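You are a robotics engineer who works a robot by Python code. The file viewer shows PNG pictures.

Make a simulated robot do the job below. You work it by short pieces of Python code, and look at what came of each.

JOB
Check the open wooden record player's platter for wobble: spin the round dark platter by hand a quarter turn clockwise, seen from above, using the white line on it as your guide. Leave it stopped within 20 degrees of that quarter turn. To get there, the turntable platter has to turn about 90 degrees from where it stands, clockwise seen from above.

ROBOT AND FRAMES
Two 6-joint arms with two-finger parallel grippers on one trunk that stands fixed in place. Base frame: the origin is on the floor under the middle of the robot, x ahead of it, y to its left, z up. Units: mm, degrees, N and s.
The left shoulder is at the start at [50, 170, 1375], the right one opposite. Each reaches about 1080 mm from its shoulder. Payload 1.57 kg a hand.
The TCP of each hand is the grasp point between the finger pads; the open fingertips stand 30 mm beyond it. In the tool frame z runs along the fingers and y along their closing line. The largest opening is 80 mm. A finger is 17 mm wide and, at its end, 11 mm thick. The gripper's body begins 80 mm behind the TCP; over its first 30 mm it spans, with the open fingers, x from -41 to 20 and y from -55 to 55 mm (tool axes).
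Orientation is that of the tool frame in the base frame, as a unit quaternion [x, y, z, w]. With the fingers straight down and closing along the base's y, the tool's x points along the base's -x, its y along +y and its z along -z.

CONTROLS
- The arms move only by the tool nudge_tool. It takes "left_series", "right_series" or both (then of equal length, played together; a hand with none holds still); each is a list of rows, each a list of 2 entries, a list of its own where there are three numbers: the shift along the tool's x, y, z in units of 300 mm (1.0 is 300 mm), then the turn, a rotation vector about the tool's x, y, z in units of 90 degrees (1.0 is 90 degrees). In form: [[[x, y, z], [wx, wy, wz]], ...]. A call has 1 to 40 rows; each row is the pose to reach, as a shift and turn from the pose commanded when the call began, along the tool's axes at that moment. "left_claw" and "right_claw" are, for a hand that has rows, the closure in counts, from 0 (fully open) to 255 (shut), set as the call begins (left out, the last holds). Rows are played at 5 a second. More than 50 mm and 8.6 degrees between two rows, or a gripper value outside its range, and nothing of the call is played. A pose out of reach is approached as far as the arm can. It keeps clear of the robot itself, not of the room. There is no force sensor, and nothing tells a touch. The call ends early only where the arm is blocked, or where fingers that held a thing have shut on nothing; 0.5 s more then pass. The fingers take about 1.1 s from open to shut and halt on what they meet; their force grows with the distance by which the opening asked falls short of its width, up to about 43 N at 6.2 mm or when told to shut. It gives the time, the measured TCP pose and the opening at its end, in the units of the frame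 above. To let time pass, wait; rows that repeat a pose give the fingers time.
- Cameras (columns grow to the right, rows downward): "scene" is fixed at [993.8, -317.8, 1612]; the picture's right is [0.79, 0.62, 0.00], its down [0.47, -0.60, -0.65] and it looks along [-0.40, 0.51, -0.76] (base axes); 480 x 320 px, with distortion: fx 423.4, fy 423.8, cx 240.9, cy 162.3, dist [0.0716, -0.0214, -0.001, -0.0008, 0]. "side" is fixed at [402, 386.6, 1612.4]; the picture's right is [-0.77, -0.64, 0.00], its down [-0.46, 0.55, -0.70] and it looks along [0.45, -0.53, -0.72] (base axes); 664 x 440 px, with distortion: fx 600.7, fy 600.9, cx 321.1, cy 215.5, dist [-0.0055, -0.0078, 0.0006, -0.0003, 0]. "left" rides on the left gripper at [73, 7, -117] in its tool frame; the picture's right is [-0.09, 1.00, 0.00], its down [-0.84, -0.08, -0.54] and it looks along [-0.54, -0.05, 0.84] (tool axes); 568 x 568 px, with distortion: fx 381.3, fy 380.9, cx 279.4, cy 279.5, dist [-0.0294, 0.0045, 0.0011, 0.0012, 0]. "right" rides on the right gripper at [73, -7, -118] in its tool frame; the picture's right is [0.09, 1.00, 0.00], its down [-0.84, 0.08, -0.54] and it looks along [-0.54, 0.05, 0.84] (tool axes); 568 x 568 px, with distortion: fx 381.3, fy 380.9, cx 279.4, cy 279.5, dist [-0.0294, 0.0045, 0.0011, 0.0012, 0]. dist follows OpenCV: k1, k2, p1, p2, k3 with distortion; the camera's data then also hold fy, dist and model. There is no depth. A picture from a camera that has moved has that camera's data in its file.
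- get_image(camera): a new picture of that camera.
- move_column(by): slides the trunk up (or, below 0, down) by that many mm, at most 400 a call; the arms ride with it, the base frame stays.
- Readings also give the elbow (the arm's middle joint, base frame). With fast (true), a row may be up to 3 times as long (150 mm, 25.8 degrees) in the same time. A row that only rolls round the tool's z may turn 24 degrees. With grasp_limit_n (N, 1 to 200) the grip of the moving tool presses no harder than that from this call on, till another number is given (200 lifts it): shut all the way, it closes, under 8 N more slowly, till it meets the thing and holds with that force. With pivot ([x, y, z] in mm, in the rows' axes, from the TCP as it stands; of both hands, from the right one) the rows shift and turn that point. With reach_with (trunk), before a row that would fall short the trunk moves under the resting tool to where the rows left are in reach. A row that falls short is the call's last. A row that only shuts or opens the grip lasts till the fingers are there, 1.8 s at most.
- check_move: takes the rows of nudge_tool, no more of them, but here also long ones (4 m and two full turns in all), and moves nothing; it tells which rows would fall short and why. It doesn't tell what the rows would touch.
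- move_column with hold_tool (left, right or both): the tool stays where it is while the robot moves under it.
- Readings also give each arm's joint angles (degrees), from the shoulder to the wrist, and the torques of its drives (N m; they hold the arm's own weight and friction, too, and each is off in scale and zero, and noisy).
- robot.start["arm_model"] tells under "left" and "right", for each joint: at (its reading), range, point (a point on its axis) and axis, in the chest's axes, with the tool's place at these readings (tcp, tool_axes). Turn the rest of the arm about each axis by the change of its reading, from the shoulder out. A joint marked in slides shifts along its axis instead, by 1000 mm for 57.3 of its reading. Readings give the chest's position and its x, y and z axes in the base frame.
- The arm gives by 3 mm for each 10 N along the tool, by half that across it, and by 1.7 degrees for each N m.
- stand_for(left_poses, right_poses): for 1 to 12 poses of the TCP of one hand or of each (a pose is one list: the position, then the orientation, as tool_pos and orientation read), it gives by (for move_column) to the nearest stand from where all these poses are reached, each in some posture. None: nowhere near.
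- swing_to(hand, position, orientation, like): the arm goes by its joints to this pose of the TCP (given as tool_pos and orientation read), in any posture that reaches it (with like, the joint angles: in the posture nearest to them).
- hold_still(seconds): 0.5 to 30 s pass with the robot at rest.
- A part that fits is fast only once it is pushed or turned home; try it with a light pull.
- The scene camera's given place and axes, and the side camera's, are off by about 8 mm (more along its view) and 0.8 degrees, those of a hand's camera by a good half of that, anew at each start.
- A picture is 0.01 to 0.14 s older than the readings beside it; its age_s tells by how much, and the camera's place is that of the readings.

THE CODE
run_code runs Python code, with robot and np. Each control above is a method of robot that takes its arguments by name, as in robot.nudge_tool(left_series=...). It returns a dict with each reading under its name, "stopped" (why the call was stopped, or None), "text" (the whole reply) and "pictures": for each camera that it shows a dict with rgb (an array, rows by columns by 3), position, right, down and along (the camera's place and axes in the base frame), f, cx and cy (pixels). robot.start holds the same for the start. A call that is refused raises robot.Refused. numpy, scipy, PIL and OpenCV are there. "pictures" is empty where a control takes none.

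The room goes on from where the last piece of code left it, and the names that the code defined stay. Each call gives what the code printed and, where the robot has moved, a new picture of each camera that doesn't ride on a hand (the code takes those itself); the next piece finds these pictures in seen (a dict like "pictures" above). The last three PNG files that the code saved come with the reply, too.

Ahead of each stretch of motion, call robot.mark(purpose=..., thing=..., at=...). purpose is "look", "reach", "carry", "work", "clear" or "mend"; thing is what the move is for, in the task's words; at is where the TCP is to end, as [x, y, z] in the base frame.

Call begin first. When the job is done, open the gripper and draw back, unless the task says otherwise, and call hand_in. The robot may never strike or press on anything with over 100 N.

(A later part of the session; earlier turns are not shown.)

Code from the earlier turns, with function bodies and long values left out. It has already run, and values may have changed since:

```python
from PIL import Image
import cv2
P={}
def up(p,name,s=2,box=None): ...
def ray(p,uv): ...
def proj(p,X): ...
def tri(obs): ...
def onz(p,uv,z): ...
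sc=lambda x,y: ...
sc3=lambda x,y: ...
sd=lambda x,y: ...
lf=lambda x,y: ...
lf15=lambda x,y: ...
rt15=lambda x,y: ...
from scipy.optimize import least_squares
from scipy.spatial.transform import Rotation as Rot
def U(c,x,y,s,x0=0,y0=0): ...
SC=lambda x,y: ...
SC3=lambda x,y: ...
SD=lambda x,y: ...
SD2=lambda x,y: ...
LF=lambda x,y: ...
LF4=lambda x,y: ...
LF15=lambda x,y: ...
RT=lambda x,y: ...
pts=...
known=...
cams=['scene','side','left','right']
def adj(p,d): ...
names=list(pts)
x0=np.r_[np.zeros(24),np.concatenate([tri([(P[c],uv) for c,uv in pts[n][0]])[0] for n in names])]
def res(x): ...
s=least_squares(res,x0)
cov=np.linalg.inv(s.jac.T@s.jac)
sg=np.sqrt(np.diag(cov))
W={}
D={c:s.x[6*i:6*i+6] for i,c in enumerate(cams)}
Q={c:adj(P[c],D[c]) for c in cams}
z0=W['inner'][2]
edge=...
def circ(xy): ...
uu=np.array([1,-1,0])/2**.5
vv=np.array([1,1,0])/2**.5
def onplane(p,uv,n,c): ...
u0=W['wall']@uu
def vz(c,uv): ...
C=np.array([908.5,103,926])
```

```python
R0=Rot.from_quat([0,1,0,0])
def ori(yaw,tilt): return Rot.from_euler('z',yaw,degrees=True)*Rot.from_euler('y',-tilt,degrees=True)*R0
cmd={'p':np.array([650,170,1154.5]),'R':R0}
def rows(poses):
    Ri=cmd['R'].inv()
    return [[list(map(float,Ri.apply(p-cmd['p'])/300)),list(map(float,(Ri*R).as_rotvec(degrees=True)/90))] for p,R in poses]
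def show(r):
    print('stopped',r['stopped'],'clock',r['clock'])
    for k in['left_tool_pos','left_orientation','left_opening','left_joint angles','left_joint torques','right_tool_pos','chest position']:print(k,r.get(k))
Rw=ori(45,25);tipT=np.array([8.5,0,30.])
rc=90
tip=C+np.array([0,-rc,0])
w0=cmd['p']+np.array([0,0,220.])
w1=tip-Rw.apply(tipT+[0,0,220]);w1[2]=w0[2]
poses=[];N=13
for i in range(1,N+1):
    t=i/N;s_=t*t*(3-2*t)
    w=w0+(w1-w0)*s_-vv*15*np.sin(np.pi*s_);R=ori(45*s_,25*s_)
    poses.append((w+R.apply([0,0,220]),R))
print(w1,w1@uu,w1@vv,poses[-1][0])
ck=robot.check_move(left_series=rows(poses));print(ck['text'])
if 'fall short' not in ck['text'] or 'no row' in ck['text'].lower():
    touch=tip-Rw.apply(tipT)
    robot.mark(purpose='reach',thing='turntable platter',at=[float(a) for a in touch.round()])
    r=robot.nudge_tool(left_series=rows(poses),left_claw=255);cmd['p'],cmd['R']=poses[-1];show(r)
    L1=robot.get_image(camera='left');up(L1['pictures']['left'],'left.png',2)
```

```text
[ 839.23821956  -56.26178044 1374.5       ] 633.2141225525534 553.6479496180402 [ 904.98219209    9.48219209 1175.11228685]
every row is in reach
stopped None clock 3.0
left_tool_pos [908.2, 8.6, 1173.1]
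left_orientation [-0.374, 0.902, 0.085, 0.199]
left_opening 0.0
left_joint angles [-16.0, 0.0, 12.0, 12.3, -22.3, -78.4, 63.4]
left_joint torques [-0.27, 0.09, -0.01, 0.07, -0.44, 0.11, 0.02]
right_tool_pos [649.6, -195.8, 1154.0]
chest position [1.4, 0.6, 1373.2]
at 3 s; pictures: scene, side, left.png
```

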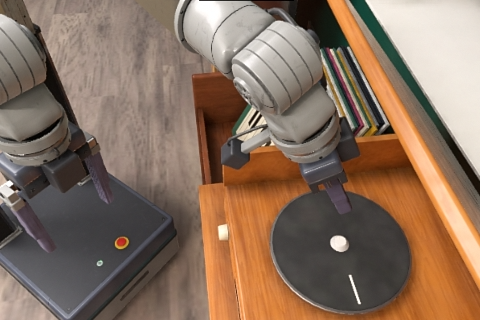

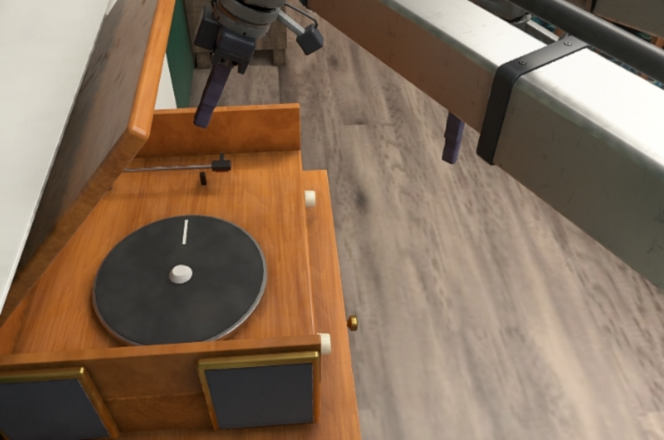

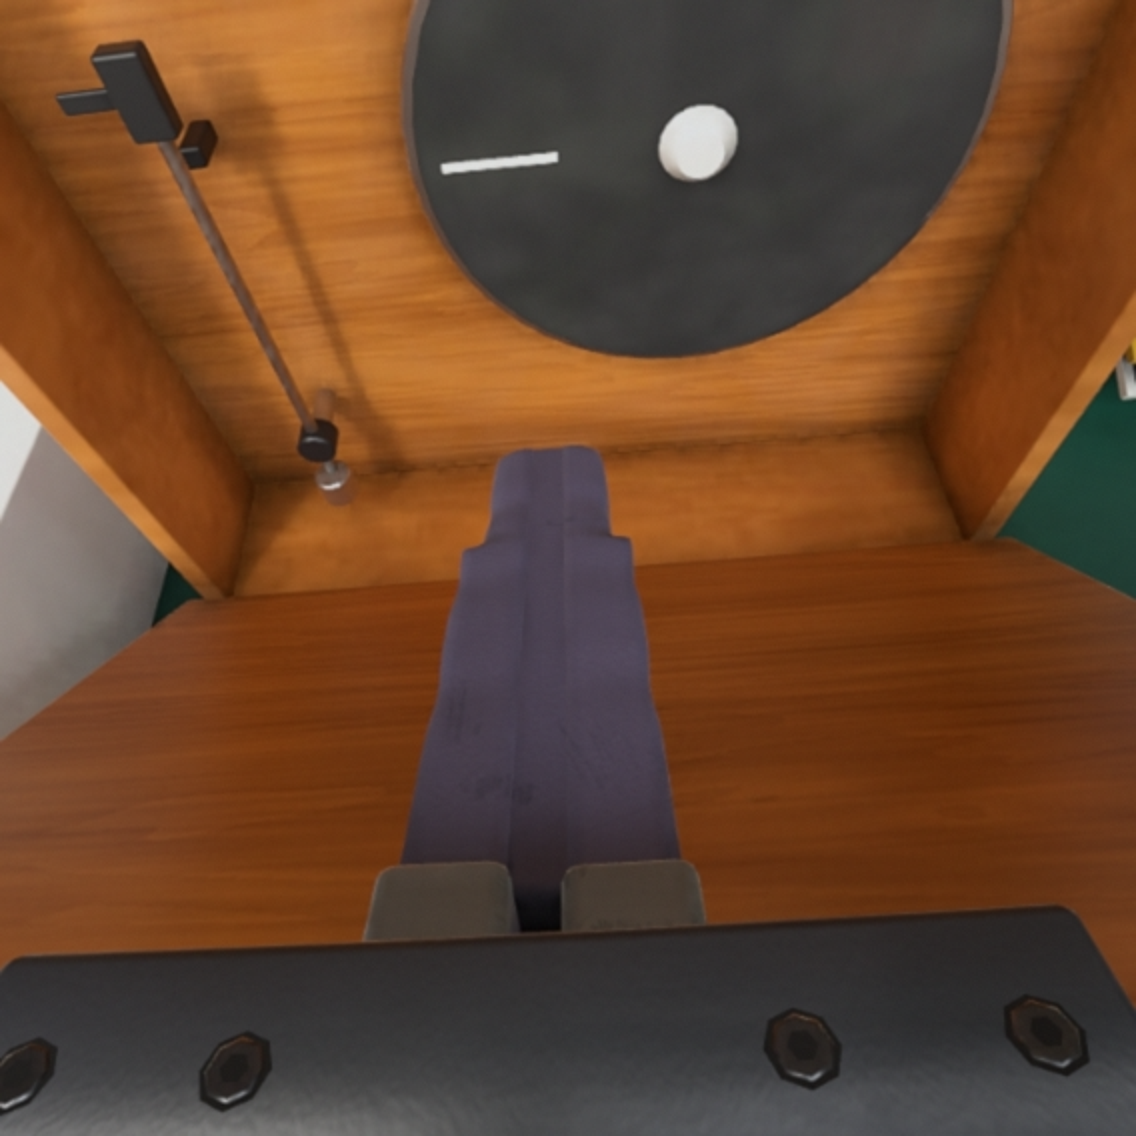

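```python
# hand camera mount from fingertip corners in the first picture (tool frame)
p1=L1['pictures']['left']
def mount(p,pos,q):
    Ri=Rot.from_quat(q).inv();m=dict(p)
    m['position']=Ri.apply(p['position']-np.array(pos))
    for k in['right','down','along']:m[k]=Ri.apply(p[k])
    return m
M=mount(p1,L1['left_tool_pos'],L1['left_orientation'])
print({k:M[k] for k in['position','right','down','along']})
print(L1['left_tool_pos'],L1['left_orientation'],Rw.as_quat())
def place(M,pos,R):
    m=dict(M);m['position']=np.array(pos)+R.apply(M['position'])
    for k in['right','down','along']:m[k]=R.apply(M[k])
    return m
M2=mount(Q['left'],[650,170,1154],[0,1,0,0]);print({k:M2[k] for k in['position','right','down','along']})
print('tip px',proj(M2,tipT)*2+1,proj(M,tipT)*2+1)
for nm,c in dict(raw=p1,adj_cmd=place(M2,cmd['p'],cmd['R']),adj_read=place(M2,L1['left_tool_pos'],Rot.from_quat(L1['left_orientation']))).items():
    print(nm)
    for n,a in dict(inner=(558,157),outer=(442,169),spindle=(695,154)).items():
        uv=np.array(a)/2-.5
        print('  ',n,onz(c,uv,W[n][2]).round(1),W[n].round(1),tri([(c,uv)]+[(Q[k],x) for k,x in pts[n][0]]))
    e=[(431,5),(413,100),(424,190),(460,262),(540,330),(660,357),(780,331),(880,268),(950,180),(996,70),(1004,10)]
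    print(circ(np.array([onz(c,np.array(a)/2-.5,z0)[:2] for a in e])))
up(seen['side'],'side.png',4,(80,0,380,360))
```

```text
Traceback (most recent call last):
  File "code8", line 9, in <module>
    M=mount(p1,L1['left_tool_pos'],L1['left_orientation'])
               ~~^^^^^^^^^^^^^^^^^
KeyError: 'left_tool_pos'
at 3 s; pictures: none, as the robot has not moved
```

```python
r1=r
M=mount(p1,r1['left_tool_pos'],r1['left_orientation'])
print({k:M[k] for k in['position','right','down','along']})
print(r1['left_tool_pos'],r1['left_orientation'],Rw.as_quat())
def place(M,pos,R):
    m=dict(M);m['position']=np.array(pos)+R.apply(M['position'])
    for k in['right','down','along']:m[k]=R.apply(M[k])
    return m
M2=mount(Q['left'],[650,170,1154],[0,1,0,0]);print({k:M2[k] for k in['position','right','down','along']})
print('tip px',proj(M2,tipT)*2+1,proj(M,tipT)*2+1)
for nm,c in dict(raw=p1,adj_cmd=place(M2,cmd['p'],cmd['R']),adj_read=place(M2,r1['left_tool_pos'],Rot.from_quat(r1['left_orientation']))).items():
    print(nm)
    for n,a in dict(inner=(558,157),outer=(442,169),spindle=(695,154)).items():
        uv=np.array(a)/2-.5
        print('  ',n,onz(c,uv,W[n][2]).round(1),W[n].round(1),tri([(c,uv)]+[(Q[k],x) for k,x in pts[n][0]]))
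    e=[(431,5),(413,100),(424,190),(460,262),(540,330),(660,357),(780,331),(880,268),(950,180),(996,70),(1004,10)]
    print(circ(np.array([onz(c,np.array(a)/2-.5,z0)[:2] for a in e])))
up(seen['side'],'side.png',4,(80,0,380,360))
```

```text
{'position': array([  72.79916666,    7.19326166, -119.28980812]), 'right': array([-8.96693826e-02,  9.96005631e-01, -7.17975899e-04]), 'down': array([-0.83656921, -0.0757451 , -0.54252712]), 'along': array([-0.54035889, -0.04810331,  0.84000071])}
[908.2, 8.6, 1173.1] [-0.374, 0.902, 0.085, 0.199] [-0.37361231  0.9019799   0.08282785  0.19996413]
{'position': array([  71.70892914,    7.88021103, -111.55250548]), 'right': array([-0.08762833,  0.9961478 , -0.00203275]), 'down': array([-0.8380614, -0.074766 , -0.5405539]), 'along': array([-0.53863644, -0.04557949,  0.84137048])}
tip px [[546.92383563 446.21884757]] [[552.67779962 433.63922832]]
raw
   inner [953.4  60.9 925.6] [951.8  60.7 925.6] (array([952.4,  60.7, 925.5]), [1.0, 0.4, 0.3, 0.8])
   outer [989.6  24.6 925.6] [987.8  25.  925.6] (array([988.2,  24.9, 925.8]), [1.3, 0.6, 0.1, 0.4, 0.7])
   spindle [911.7 101.6 935. ] [906.8 103.1 935. ] (array([908.6, 102.3, 933.9]), [3.4, 2.3, 2.3, 2.2])
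(array([911.3, 104.7]), np.float64(122.0), np.float64(0.43))
adj_cmd
   inner [950.6  62.4 925.6] [951.8  60.7 925.6] (array([951.3,  61.3, 926. ]), [1.3, 0.9, 0.3, 0.8])
   outer [986.4  26.8 925.6] [987.8  25.  925.6] (array([987.2,  25.4, 926.1]), [1.7, 0.7, 0.6, 0.4, 0.6])
   spindle [909.4 102.3 935. ] [906.8 103.1 935. ] (array([907.7, 102.5, 934.3]), [1.8, 1.7, 1.9, 2.3])
(array([909.1, 105.2]), np.float64(120.0), np.float64(0.47))
adj_read
   inner [952.1  61.6 925.6] [951.8  60.7 925.6] (array([951.9,  61. , 925.7]), [0.6, 0.3, 0.1, 0.8])
   outer [987.6  26.2 925.6] [987.8  25.  925.6] (array([987.6,  25.2, 926. ]), [0.8, 0.3, 0.4, 0.3, 0.5])
   spindle [911.2 101.3 935. ] [906.8 103.1 935. ] (array([908.5, 102.2, 933.8]), [3.0, 2.2, 2.1, 2.3])
(array([910.7, 104.3]), np.float64(119.4), np.float64(0.42))
at 3 s; pictures: side.png
```

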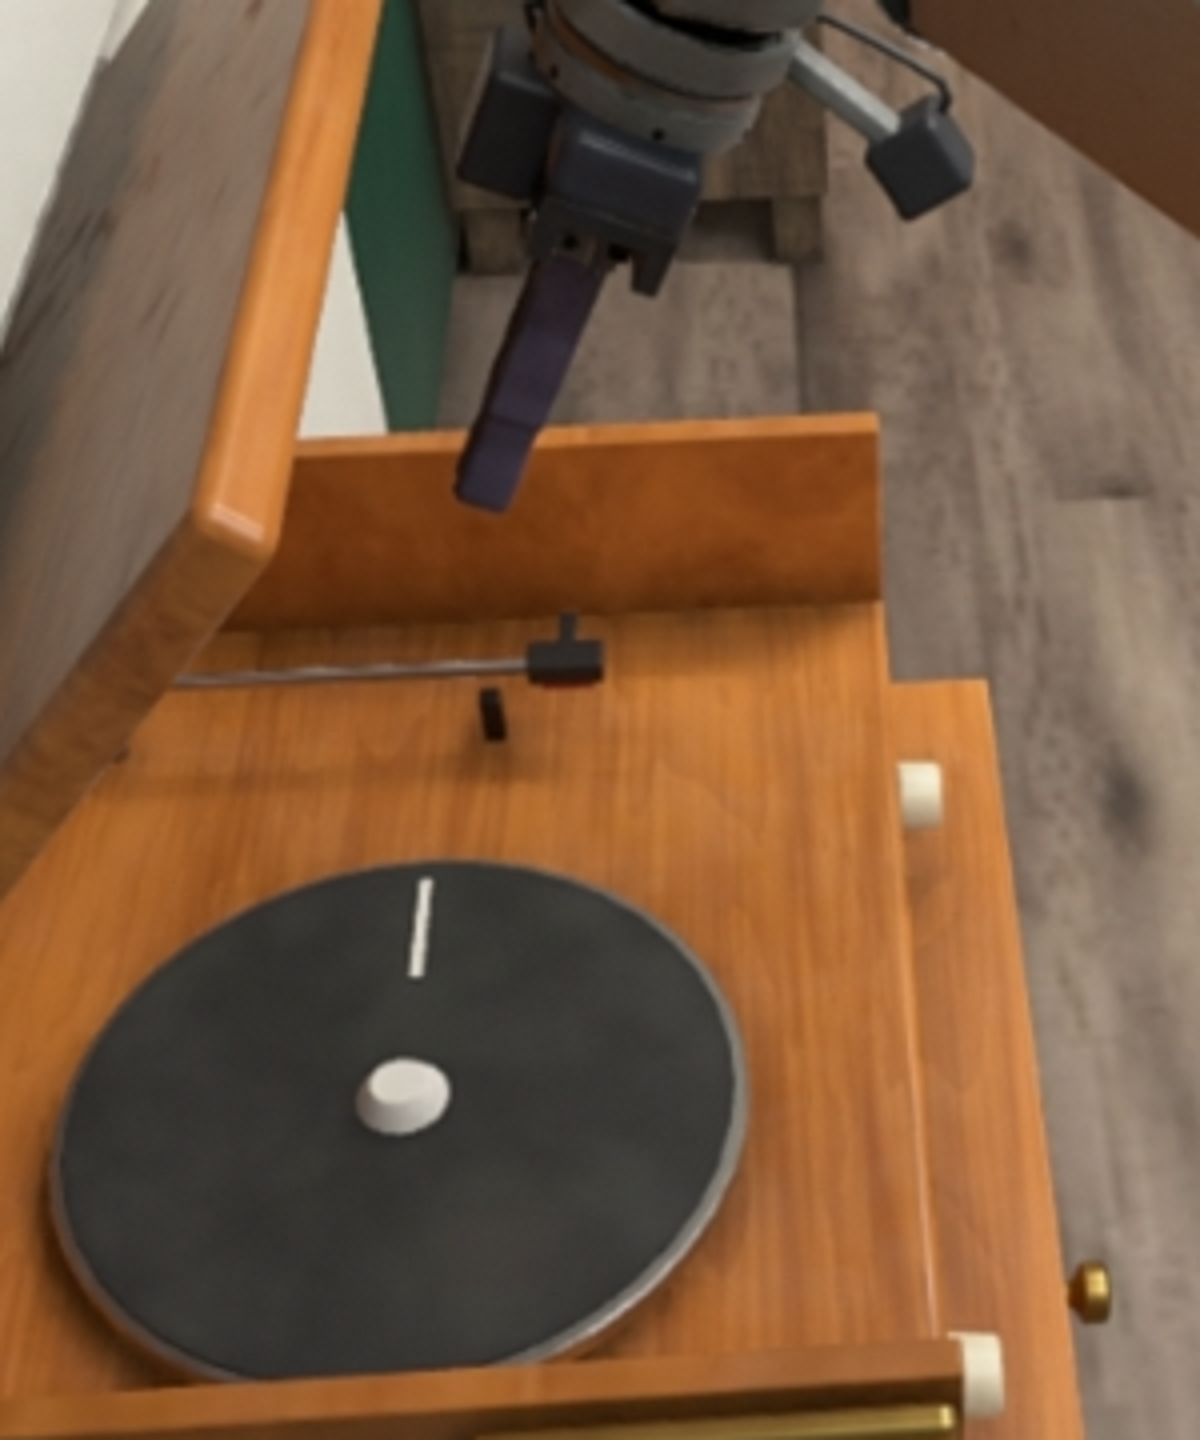

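```python
S0=dict(seen)
robot.mark(purpose='reach',thing='turntable platter',at=[905,9,955])
r2=robot.move_column(by=-205);show(r2);cmd['p']=cmd['p']+[0,0,-205]
p2=robot.get_image(camera='left')['pictures']['left'];up(p2,'left.png',2)
pr2=robot.get_image(camera='right')['pictures']['right'];up(pr2,'right.png',2)
```

```text
stopped None clock 6.0
left_tool_pos [906.8, 8.9, 968.6]
left_orientation [-0.373, 0.902, 0.083, 0.2]
left_opening 0.0
left_joint angles [-16.0, 0.0, 11.9, 12.3, -22.2, -78.2, 63.3]
left_joint torques [0.41, 0.09, 0.12, 0.13, -0.35, 0.15, -0.03]
right_tool_pos [649.7, -195.5, 948.4]
chest position [1.2, 0.5, 1169.1]
at 6 s; pictures: scene, side, left.png, right.png
```

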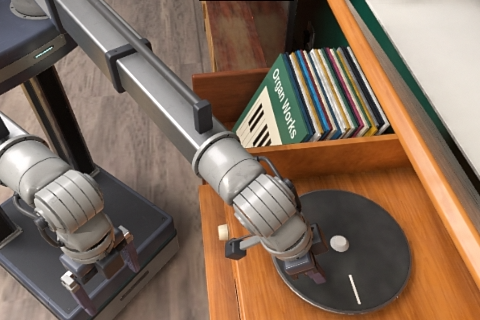

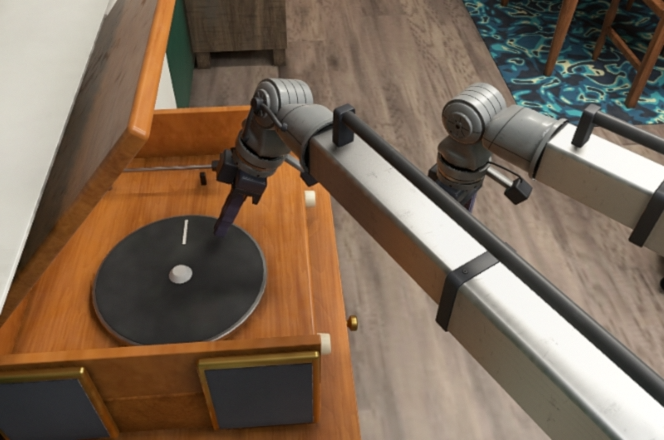

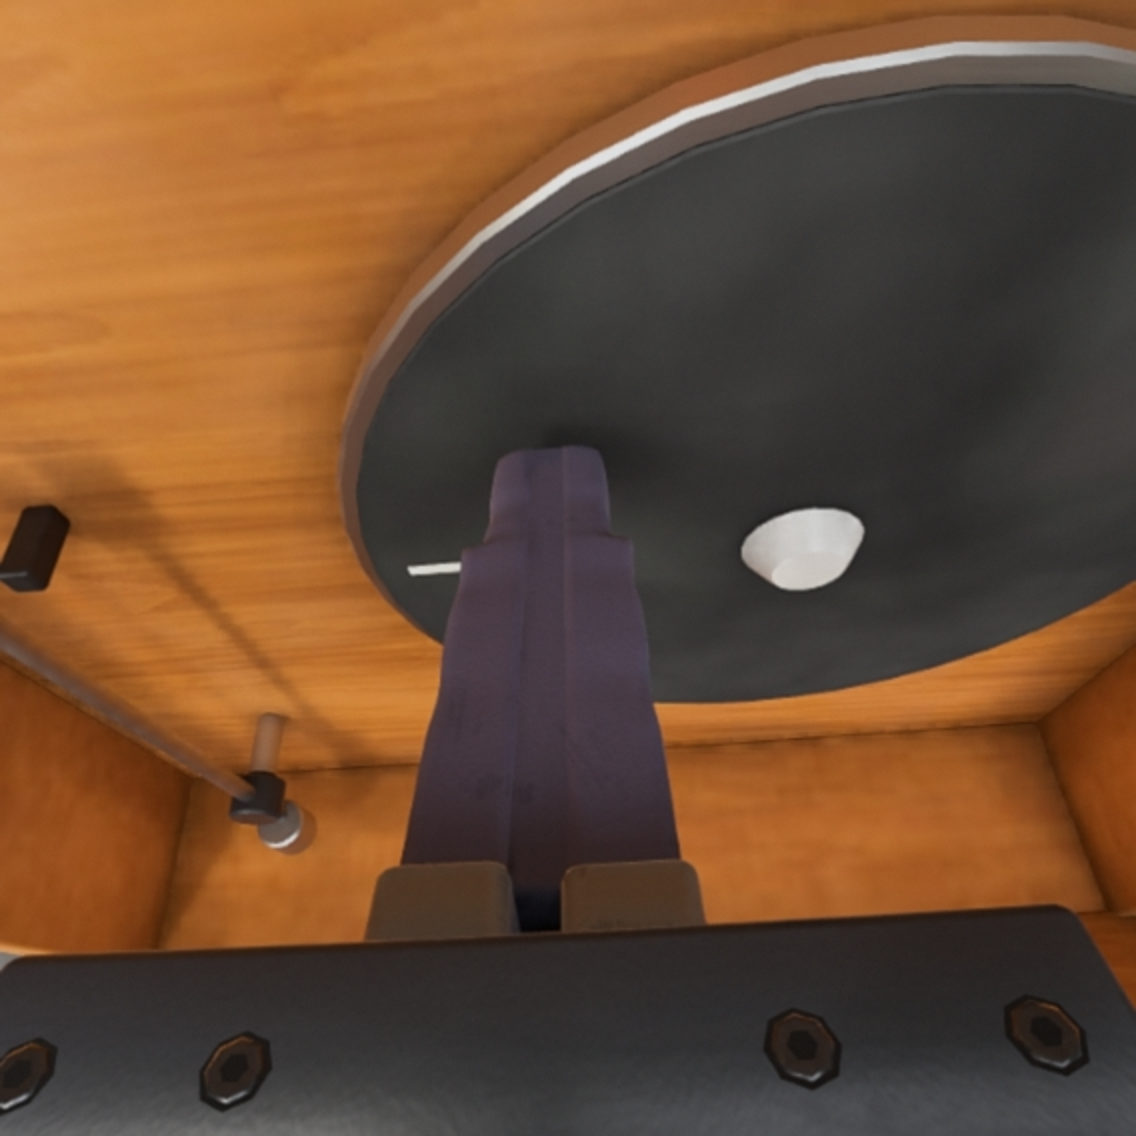

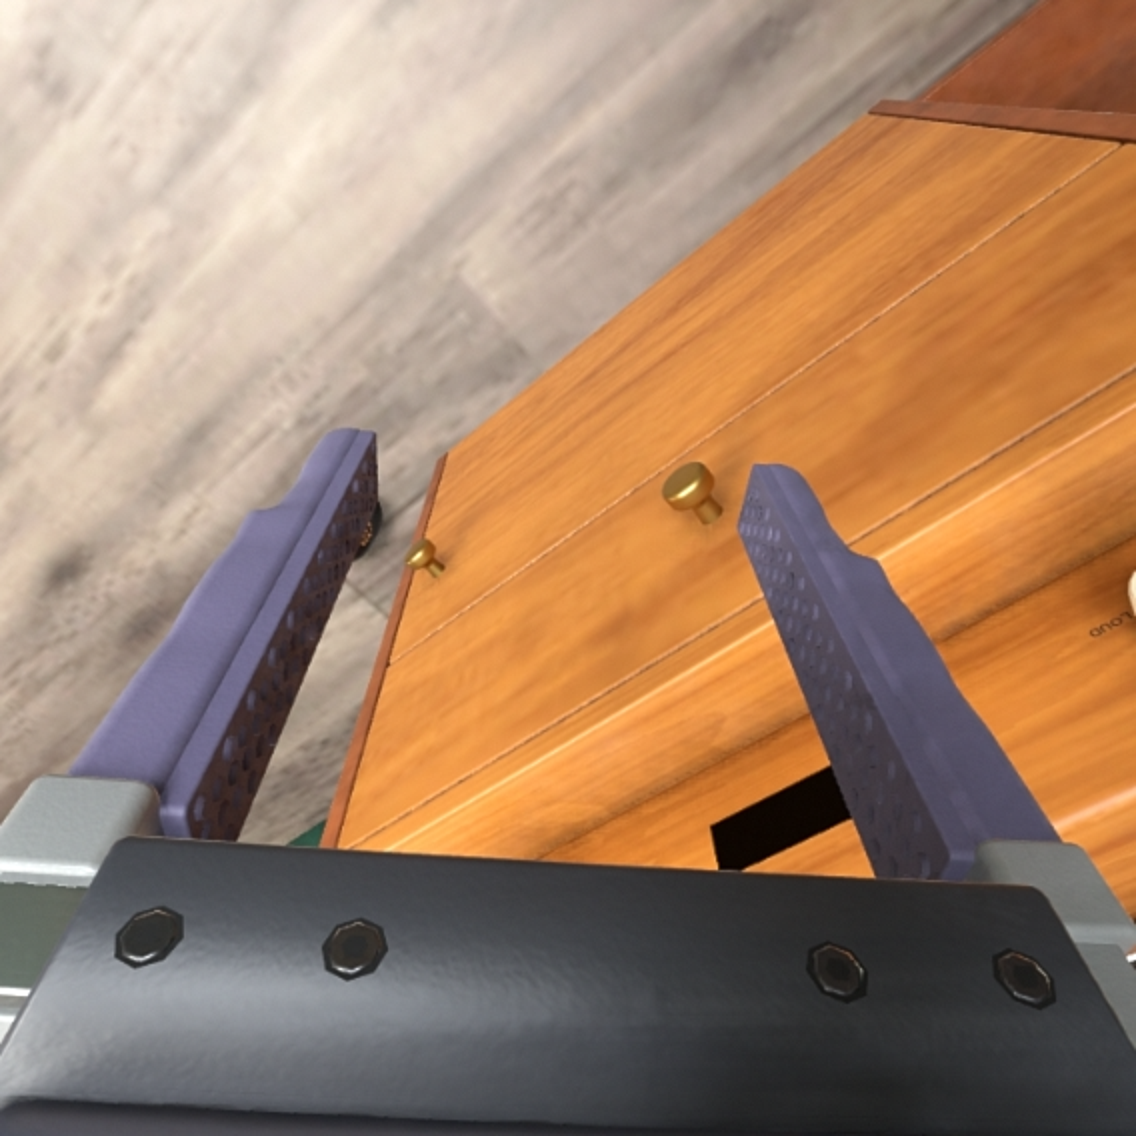

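```python
pos2=np.array([906.8,8.9,968.6])
c2=place(M2,pos2,Rw);c1=place(M2,pos2+[0,0,205],Rw)
h=lambda a:np.array(a)/2-.5
print('outer',tri([(c1,h((442,169))),(c2,h((409,570.5)))]))
print('spindle',tri([(c1,h((695,154))),(c2,h((806,570)))]))
e1=e;e2=[(1100,96),(950,92),(830,112),(700,154),(590,207),(500,266),(430,333),(385,395),(358,490),(365,545),(400,605),(435,637),(700,702),(800,695),(900,676),(1000,644),(1100,598)]
for z in[920,923,926,929,932]:
    print(z,circ(np.array([onz(c1,h(a),z)[:2] for a in e1])),circ(np.array([onz(c2,h(a),z)[:2] for a in e2])))
def rr(x):
    return np.r_[[np.linalg.norm(onz(c1,h(a),x[2])[:2]-x[:2])-x[3] for a in e1],[np.linalg.norm(onz(c2,h(a),x[2])[:2]-x[:2])-x[3] for a in e2]]
f=least_squares(rr,[909,103,926,120]);print(f.x,np.std(f.fun))
print('tip',pos2+Rw.apply(tipT))
```

```text
outer (array([988.5,  26.4, 923.5]), [0.0, 0.0])
spindle (array([910. , 101.7, 934.6]), [1.1, 1.1])
920 (array([912.1, 106.8]), np.float64(121.5), np.float64(0.48)) (array([912.6, 109.1]), np.float64(123.4), np.float64(0.32))
923 (array([911.2, 105.2]), np.float64(120.4), np.float64(0.47)) (array([910.3, 104.7]), np.float64(120.3), np.float64(0.31))
926 (array([910.4, 103.6]), np.float64(119.3), np.float64(0.47)) (array([908. , 100.3]), np.float64(117.2), np.float64(0.3))
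929 (array([909.6, 102. ]), np.float64(118.1), np.float64(0.46)) (array([905.7,  96. ]), np.float64(114.1), np.float64(0.29))
932 (array([908.7, 100.5]), np.float64(117.0), np.float64(0.46)) (array([903.4,  91.6]), np.float64(111.0), np.float64(0.28))
[910.9905369  105.34438029 922.49333667 120.72500943] 0.43569406256704224
tip [910.31780791  12.41780791 937.81851116]
at 6 s; pictures: none, as the robot has not moved
```

```python
robot.mark(purpose='reach',thing='turntable platter',at=[906,9,952])
r3=robot.move_column(by=-17);show(r3);cmd['p']=cmd['p']+[0,0,-17]
p3=robot.get_image(camera='left')['pictures']['left'];up(p3,'left.png',2)
```

```text
stopped None clock 6.8
left_tool_pos [903.1, 8.6, 955.8]
left_orientation [-0.372, 0.901, 0.086, 0.206]
left_opening 0.0
left_joint angles [-16.2, 0.0, 11.9, 12.3, -22.9, -78.0, 63.5]
left_joint torques [-0.58, 0.1, 0.3, 0.19, 2.88, -1.36, 0.03]
right_tool_pos [645.9, -197.4, 934.3]
chest position [-4.4, -1.2, 1151.8]
at 7 s; pictures: scene, side, left.png
```

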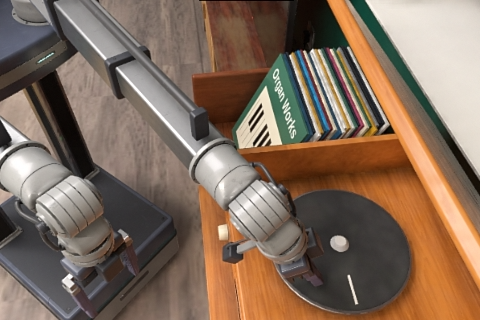

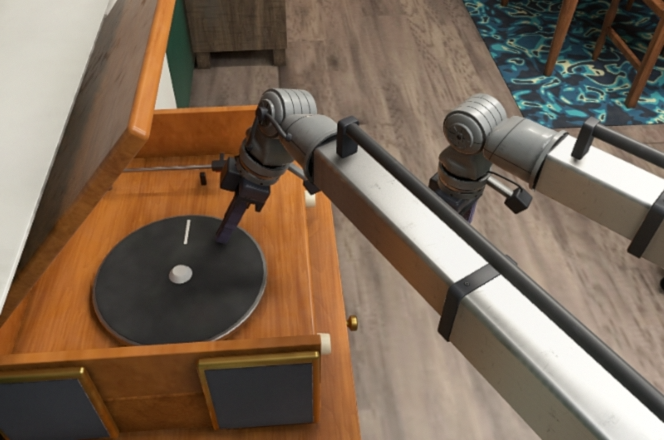

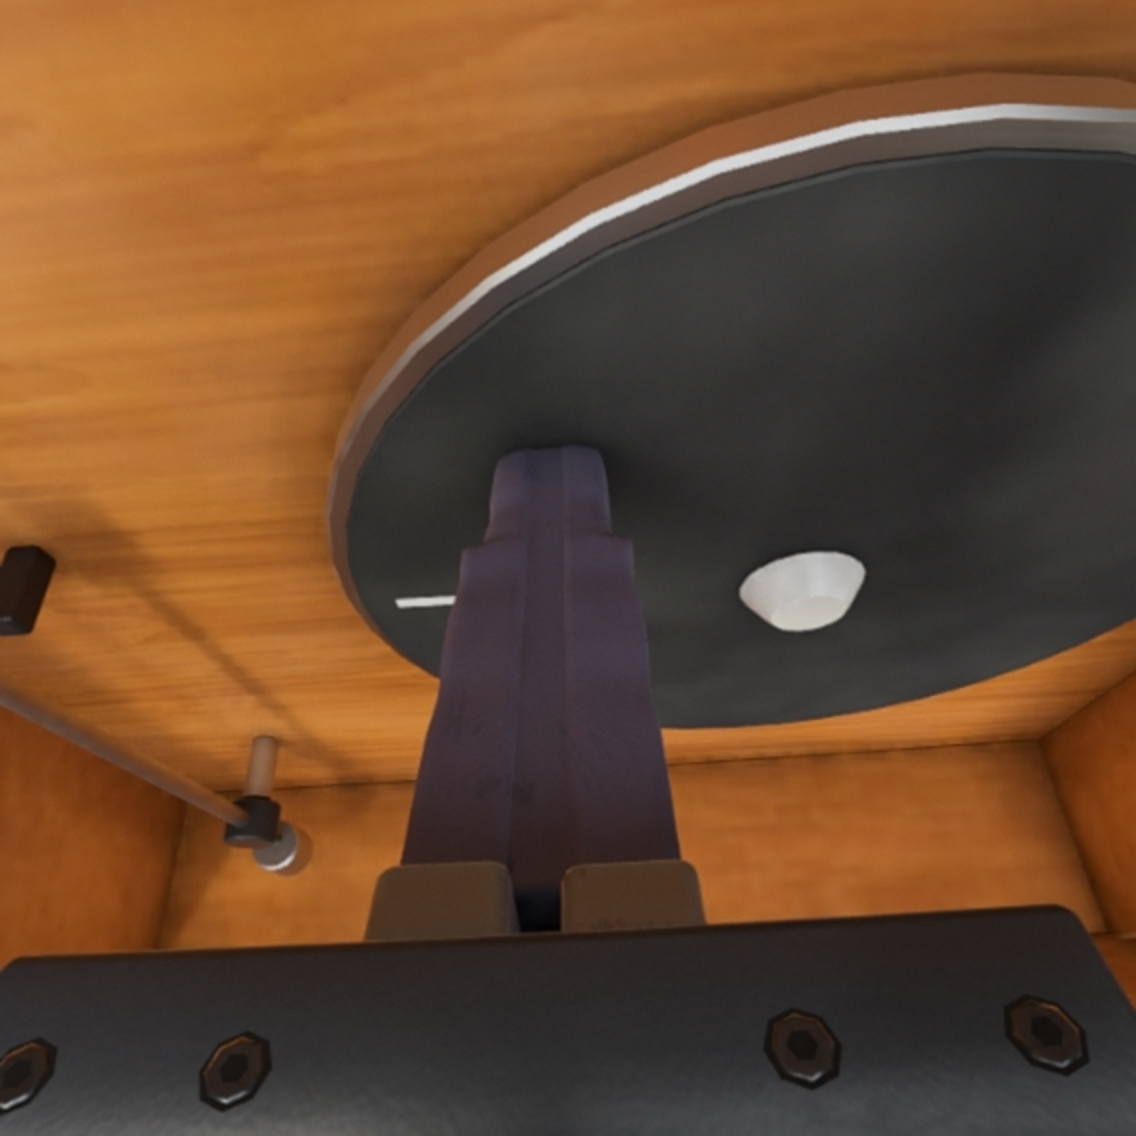

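```python
p3b=robot.get_image(camera='left')['pictures']['left'];pr3=robot.get_image(camera='right')['pictures']['right']
print(p2['position'],p3['position'],p3b['position'],pr2['position'],pr3['position'])
print(r2['chest axes'],r3['chest axes'],r2['trunk travel left (down, up)'],r3['trunk travel left (down, up)'],r2['left_elbow'],r3['left_elbow'])
def line_angle(pic,c):
    q=Q[c];g=pic['rgb'].astype(np.float32).min(2)
    cc={'scene':[909.3,102.7],'side':[908.5,102.8]}[c]
    A=np.arange(-180,180,.25);rs=np.arange(65,108,2.)
    X=np.array([[cc[0]+r_*np.cos(a),cc[1]+r_*np.sin(a),z0] for a in np.radians(A) for r_ in rs])
    uv=proj(q,X).astype(np.float32).reshape(len(A),len(rs),2)
    v=np.median(cv2.remap(g,uv[...,0],uv[...,1],cv2.INTER_LINEAR),axis=1)
    sc_=v-np.maximum(np.roll(v,24),np.roll(v,-24))
    return A[sc_.argmax()],round(float(sc_.max()))
for c in['scene','side']:print(c,line_angle(P[c],c),line_angle(seen[c],c))
e3=[(1100,158),(980,157),(850,174),(720,208),(600,257),(500,318),(430,378),(380,440),(350,510),(349,560),(375,620),(430,671),(700,728),(800,721),(900,704),(1000,676),(1100,634)]
c3=place(M2,r3['left_tool_pos'],Rot.from_quat(r3['left_orientation']))
for z in[920,923,926]:print(z,circ(np.array([onz(c3,h(a),z)[:2] for a in e3])))
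print('tip',r3['left_tool_pos']+Rot.from_quat(r3['left_orientation']).apply(tipT))
```

```text
[ 820.2  -69.3 1045.9] [ 815.7  -70.2 1031.7] [ 815.7  -70.2 1031.7] [ 578.1 -203.9 1066.5] [ 573.3 -203.7 1051.6]
[[1.0, 0.0, -0.0008], [0.0, 1.0, 0.0003], [0.0008, -0.0003, 1.0]] [[1.0, 0.0, 0.003], [0.0, 1.0, 0.0003], [-0.003, -0.0003, 1.0]] [-675.0, 295.0] [-658.0, 312.0] [746.1, -25.1, 1169.8] [742.7, -31.4, 1151.7]
scene (np.float64(-44.5), 180) (np.float64(-47.0), 162)
side (np.float64(-44.0), 150) (np.float64(-46.25), 131)
920 (array([912.4, 110.8]), np.float64(124.5), np.float64(0.43))
923 (array([909.6, 105.8]), np.float64(121.0), np.float64(0.42))
926 (array([906.9, 100.7]), np.float64(117.4), np.float64(0.41))
tip [906.89057106  12.45026255 925.09076606]
at 7 s; pictures: none, as the robot has not moved
```

```python
Cc=np.array([909.5,105.]);t0=cmd['p']+cmd['R'].apply(tipT);wz=(cmd['p']-cmd['R'].apply([0,0,220]))[2]
d=t0[:2]-Cc;ra=np.linalg.norm(d);a0=np.arctan2(d[1],d[0])
def pose_tip(xy,tilt,yaw=45):
    R=ori(yaw,tilt);w=np.r_[xy,0]-R.apply(tipT+[0,0,220]);w[2]=wz
    return w+R.apply([0,0,220]),R
N=17;poses=[]
for i in range(1,N+1):
    t=i/N;s_=t*t*(3-2*t);a=a0-np.radians(89)*s_
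    poses.append(pose_tip(Cc+ra*np.array([np.cos(a),np.sin(a)]),25+1.4*min(1,i/3)))
print(t0,[(p+R.apply(tipT)).round(1) for p,R in poses[::4]])
ck=robot.check_move(left_series=rows(poses));print(ck['text'])
if 'every row' in ck['text']:
    robot.mark(purpose='work',thing='turntable platter',at=[float(a) for a in poses[-1][0].round()])
    r4=robot.nudge_tool(left_series=rows(poses));cmd['p'],cmd['R']=poses[-1];show(r4)
    p4=robot.get_image(camera='left')['pictures']['left'];up(p4,'left.png',2)
    for c in['scene','side']:print(c,line_angle(robot.get_image(camera=c)['pictures'][c],c))
```

```text
[908.5         13.         922.33079802] [array([907.1,  13. , 923.1]), array([879.3,  18.1, 924.8]), array([840. ,  44.7, 924.8]), array([819.8,  84.6, 924.8]), array([817.5, 104.4, 924.8])]
every row is in reach
stopped None clock 10.4
left_tool_pos [812.9, 99.1, 956.3]
left_orientation [-0.369, 0.9, 0.09, 0.214]
left_opening 0.0
left_joint angles [-11.6, 0.0, 8.7, 9.0, -22.9, -75.8, 59.1]
left_joint torques [0.82, 0.11, 2.12, 1.95, 1.43, -0.41, -0.02]
right_tool_pos [646.7, -196.6, 931.7]
chest position [-2.2, -0.9, 1151.4]
scene (np.float64(-137.0), 173)
side (np.float64(-125.0), 15)
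at 10 s; pictures: scene, side, left.png
```

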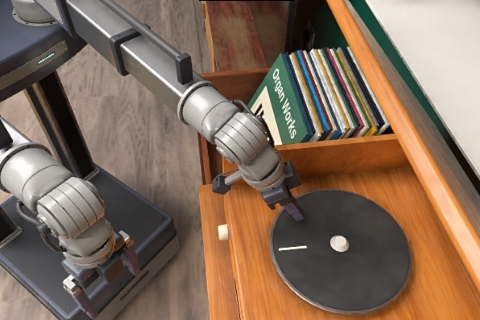

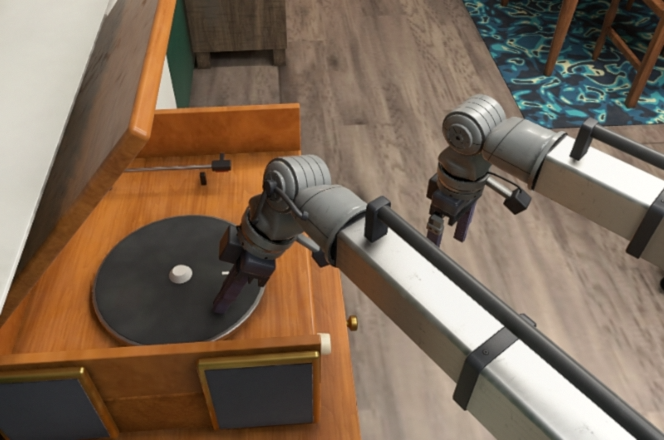

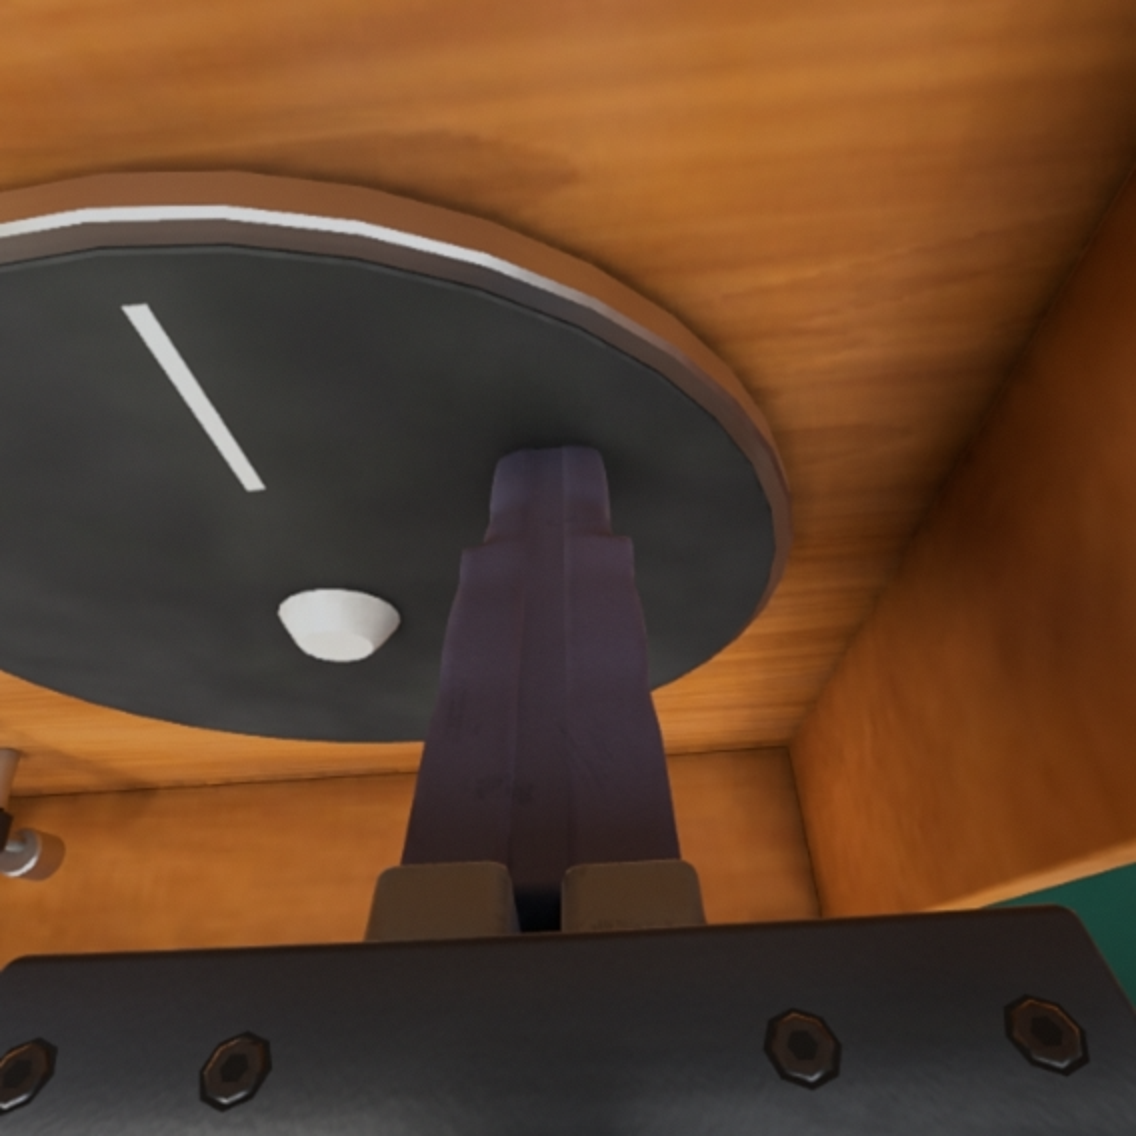

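```python
robot.mark(purpose='clear',thing='turntable platter',at=[813,100,1076])
r5=robot.move_column(by=120);show(r5);cmd['p']=cmd['p']+[0,0,120]
for c in['scene','side']:print(c,line_angle(robot.get_image(camera=c)['pictures'][c],c))
```

```text
stopped None clock 12.3
left_tool_pos [814.9, 98.3, 1074.6]
left_orientation [-0.371, 0.9, 0.088, 0.21]
left_opening 0.0
left_joint angles [-11.3, 0.0, 8.7, 9.1, -22.4, -75.8, 59.0]
left_joint torques [0.21, 0.1, -0.38, -0.28, -0.45, 0.25, 0.02]
right_tool_pos [649.2, -194.9, 1051.5]
chest position [0.0, -0.0, 1272.3]
scene (np.float64(-136.5), 177)
side (np.float64(-136.25), 144)
at 12 s; pictures: scene, side
```

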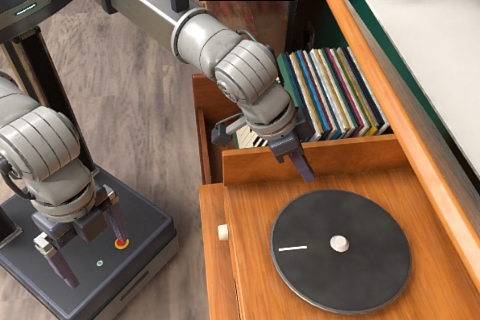

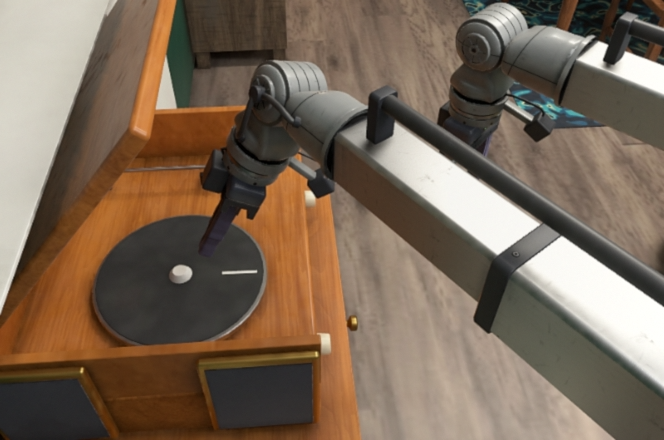

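```python
N=7;poses=[(cmd['p']+np.array([-160,-35,0])*(t*t*(3-2*t)),cmd['R']) for t in np.arange(1,N+1)/N]
ck=robot.check_move(left_series=rows(poses));print(ck['text'])
if 'every row' in ck['text']:
    robot.mark(purpose='clear',thing='turntable platter',at=[float(a) for a in poses[-1][0].round()])
    r6=robot.nudge_tool(left_series=rows(poses),left_claw=0);cmd['p'],cmd['R']=poses[-1];show(r6)
    F={c:robot.get_image(camera=c)['pictures'][c] for c in['scene','side']}
    for c in F:print(c,line_angle(P[c],c),line_angle(F[c],c))
    Image.fromarray(np.hstack([P['scene']['rgb'],F['scene']['rgb']])).resize((1728,576),Image.BICUBIC).save('cmp.png')
```

```text
every row is in reach
stopped None clock 14.8
left_tool_pos [655.8, 66.0, 1074.5]
left_orientation [-0.371, 0.9, 0.09, 0.21]
left_opening 79.5
left_joint angles [-17.9, 0.0, 4.5, 4.8, -24.0, -78.4, 65.2]
left_joint torques [0.34, 0.09, 0.11, -0.27, -0.35, 0.25, -0.03]
right_tool_pos [649.6, -195.9, 1051.1]
chest position [-0.4, -0.0, 1272.3]
scene (np.float64(-44.5), 180) (np.float64(-136.75), 177)
side (np.float64(-44.0), 150) (np.float64(-136.0), 145)
at 15 s; pictures: scene, side, cmp.png
```

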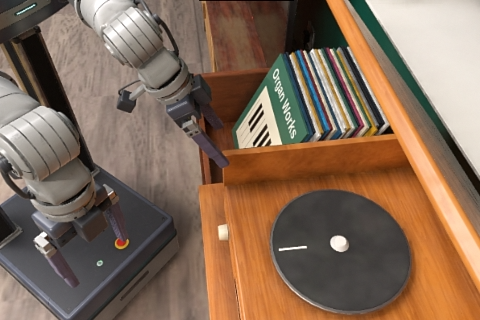

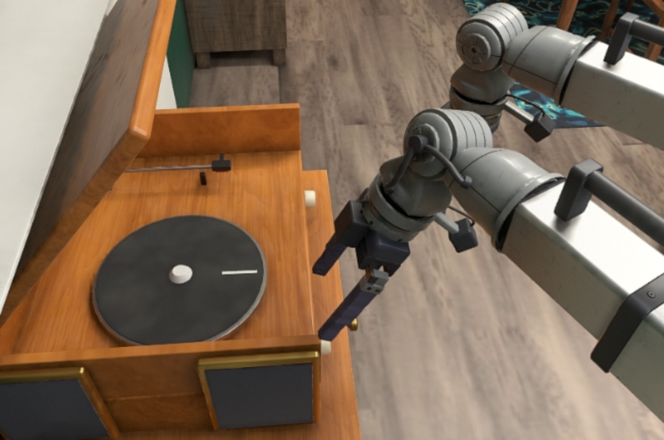

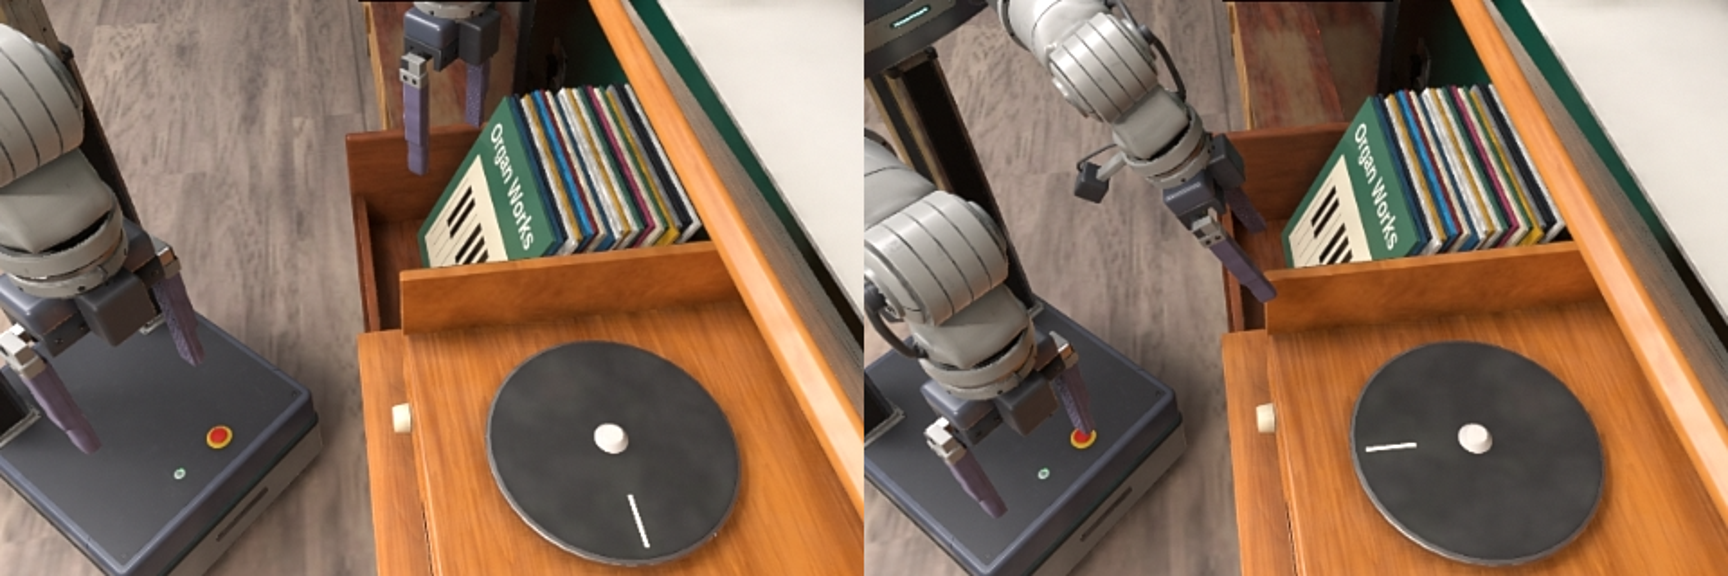

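Request:
hand_in()

```text
Handed in.
```

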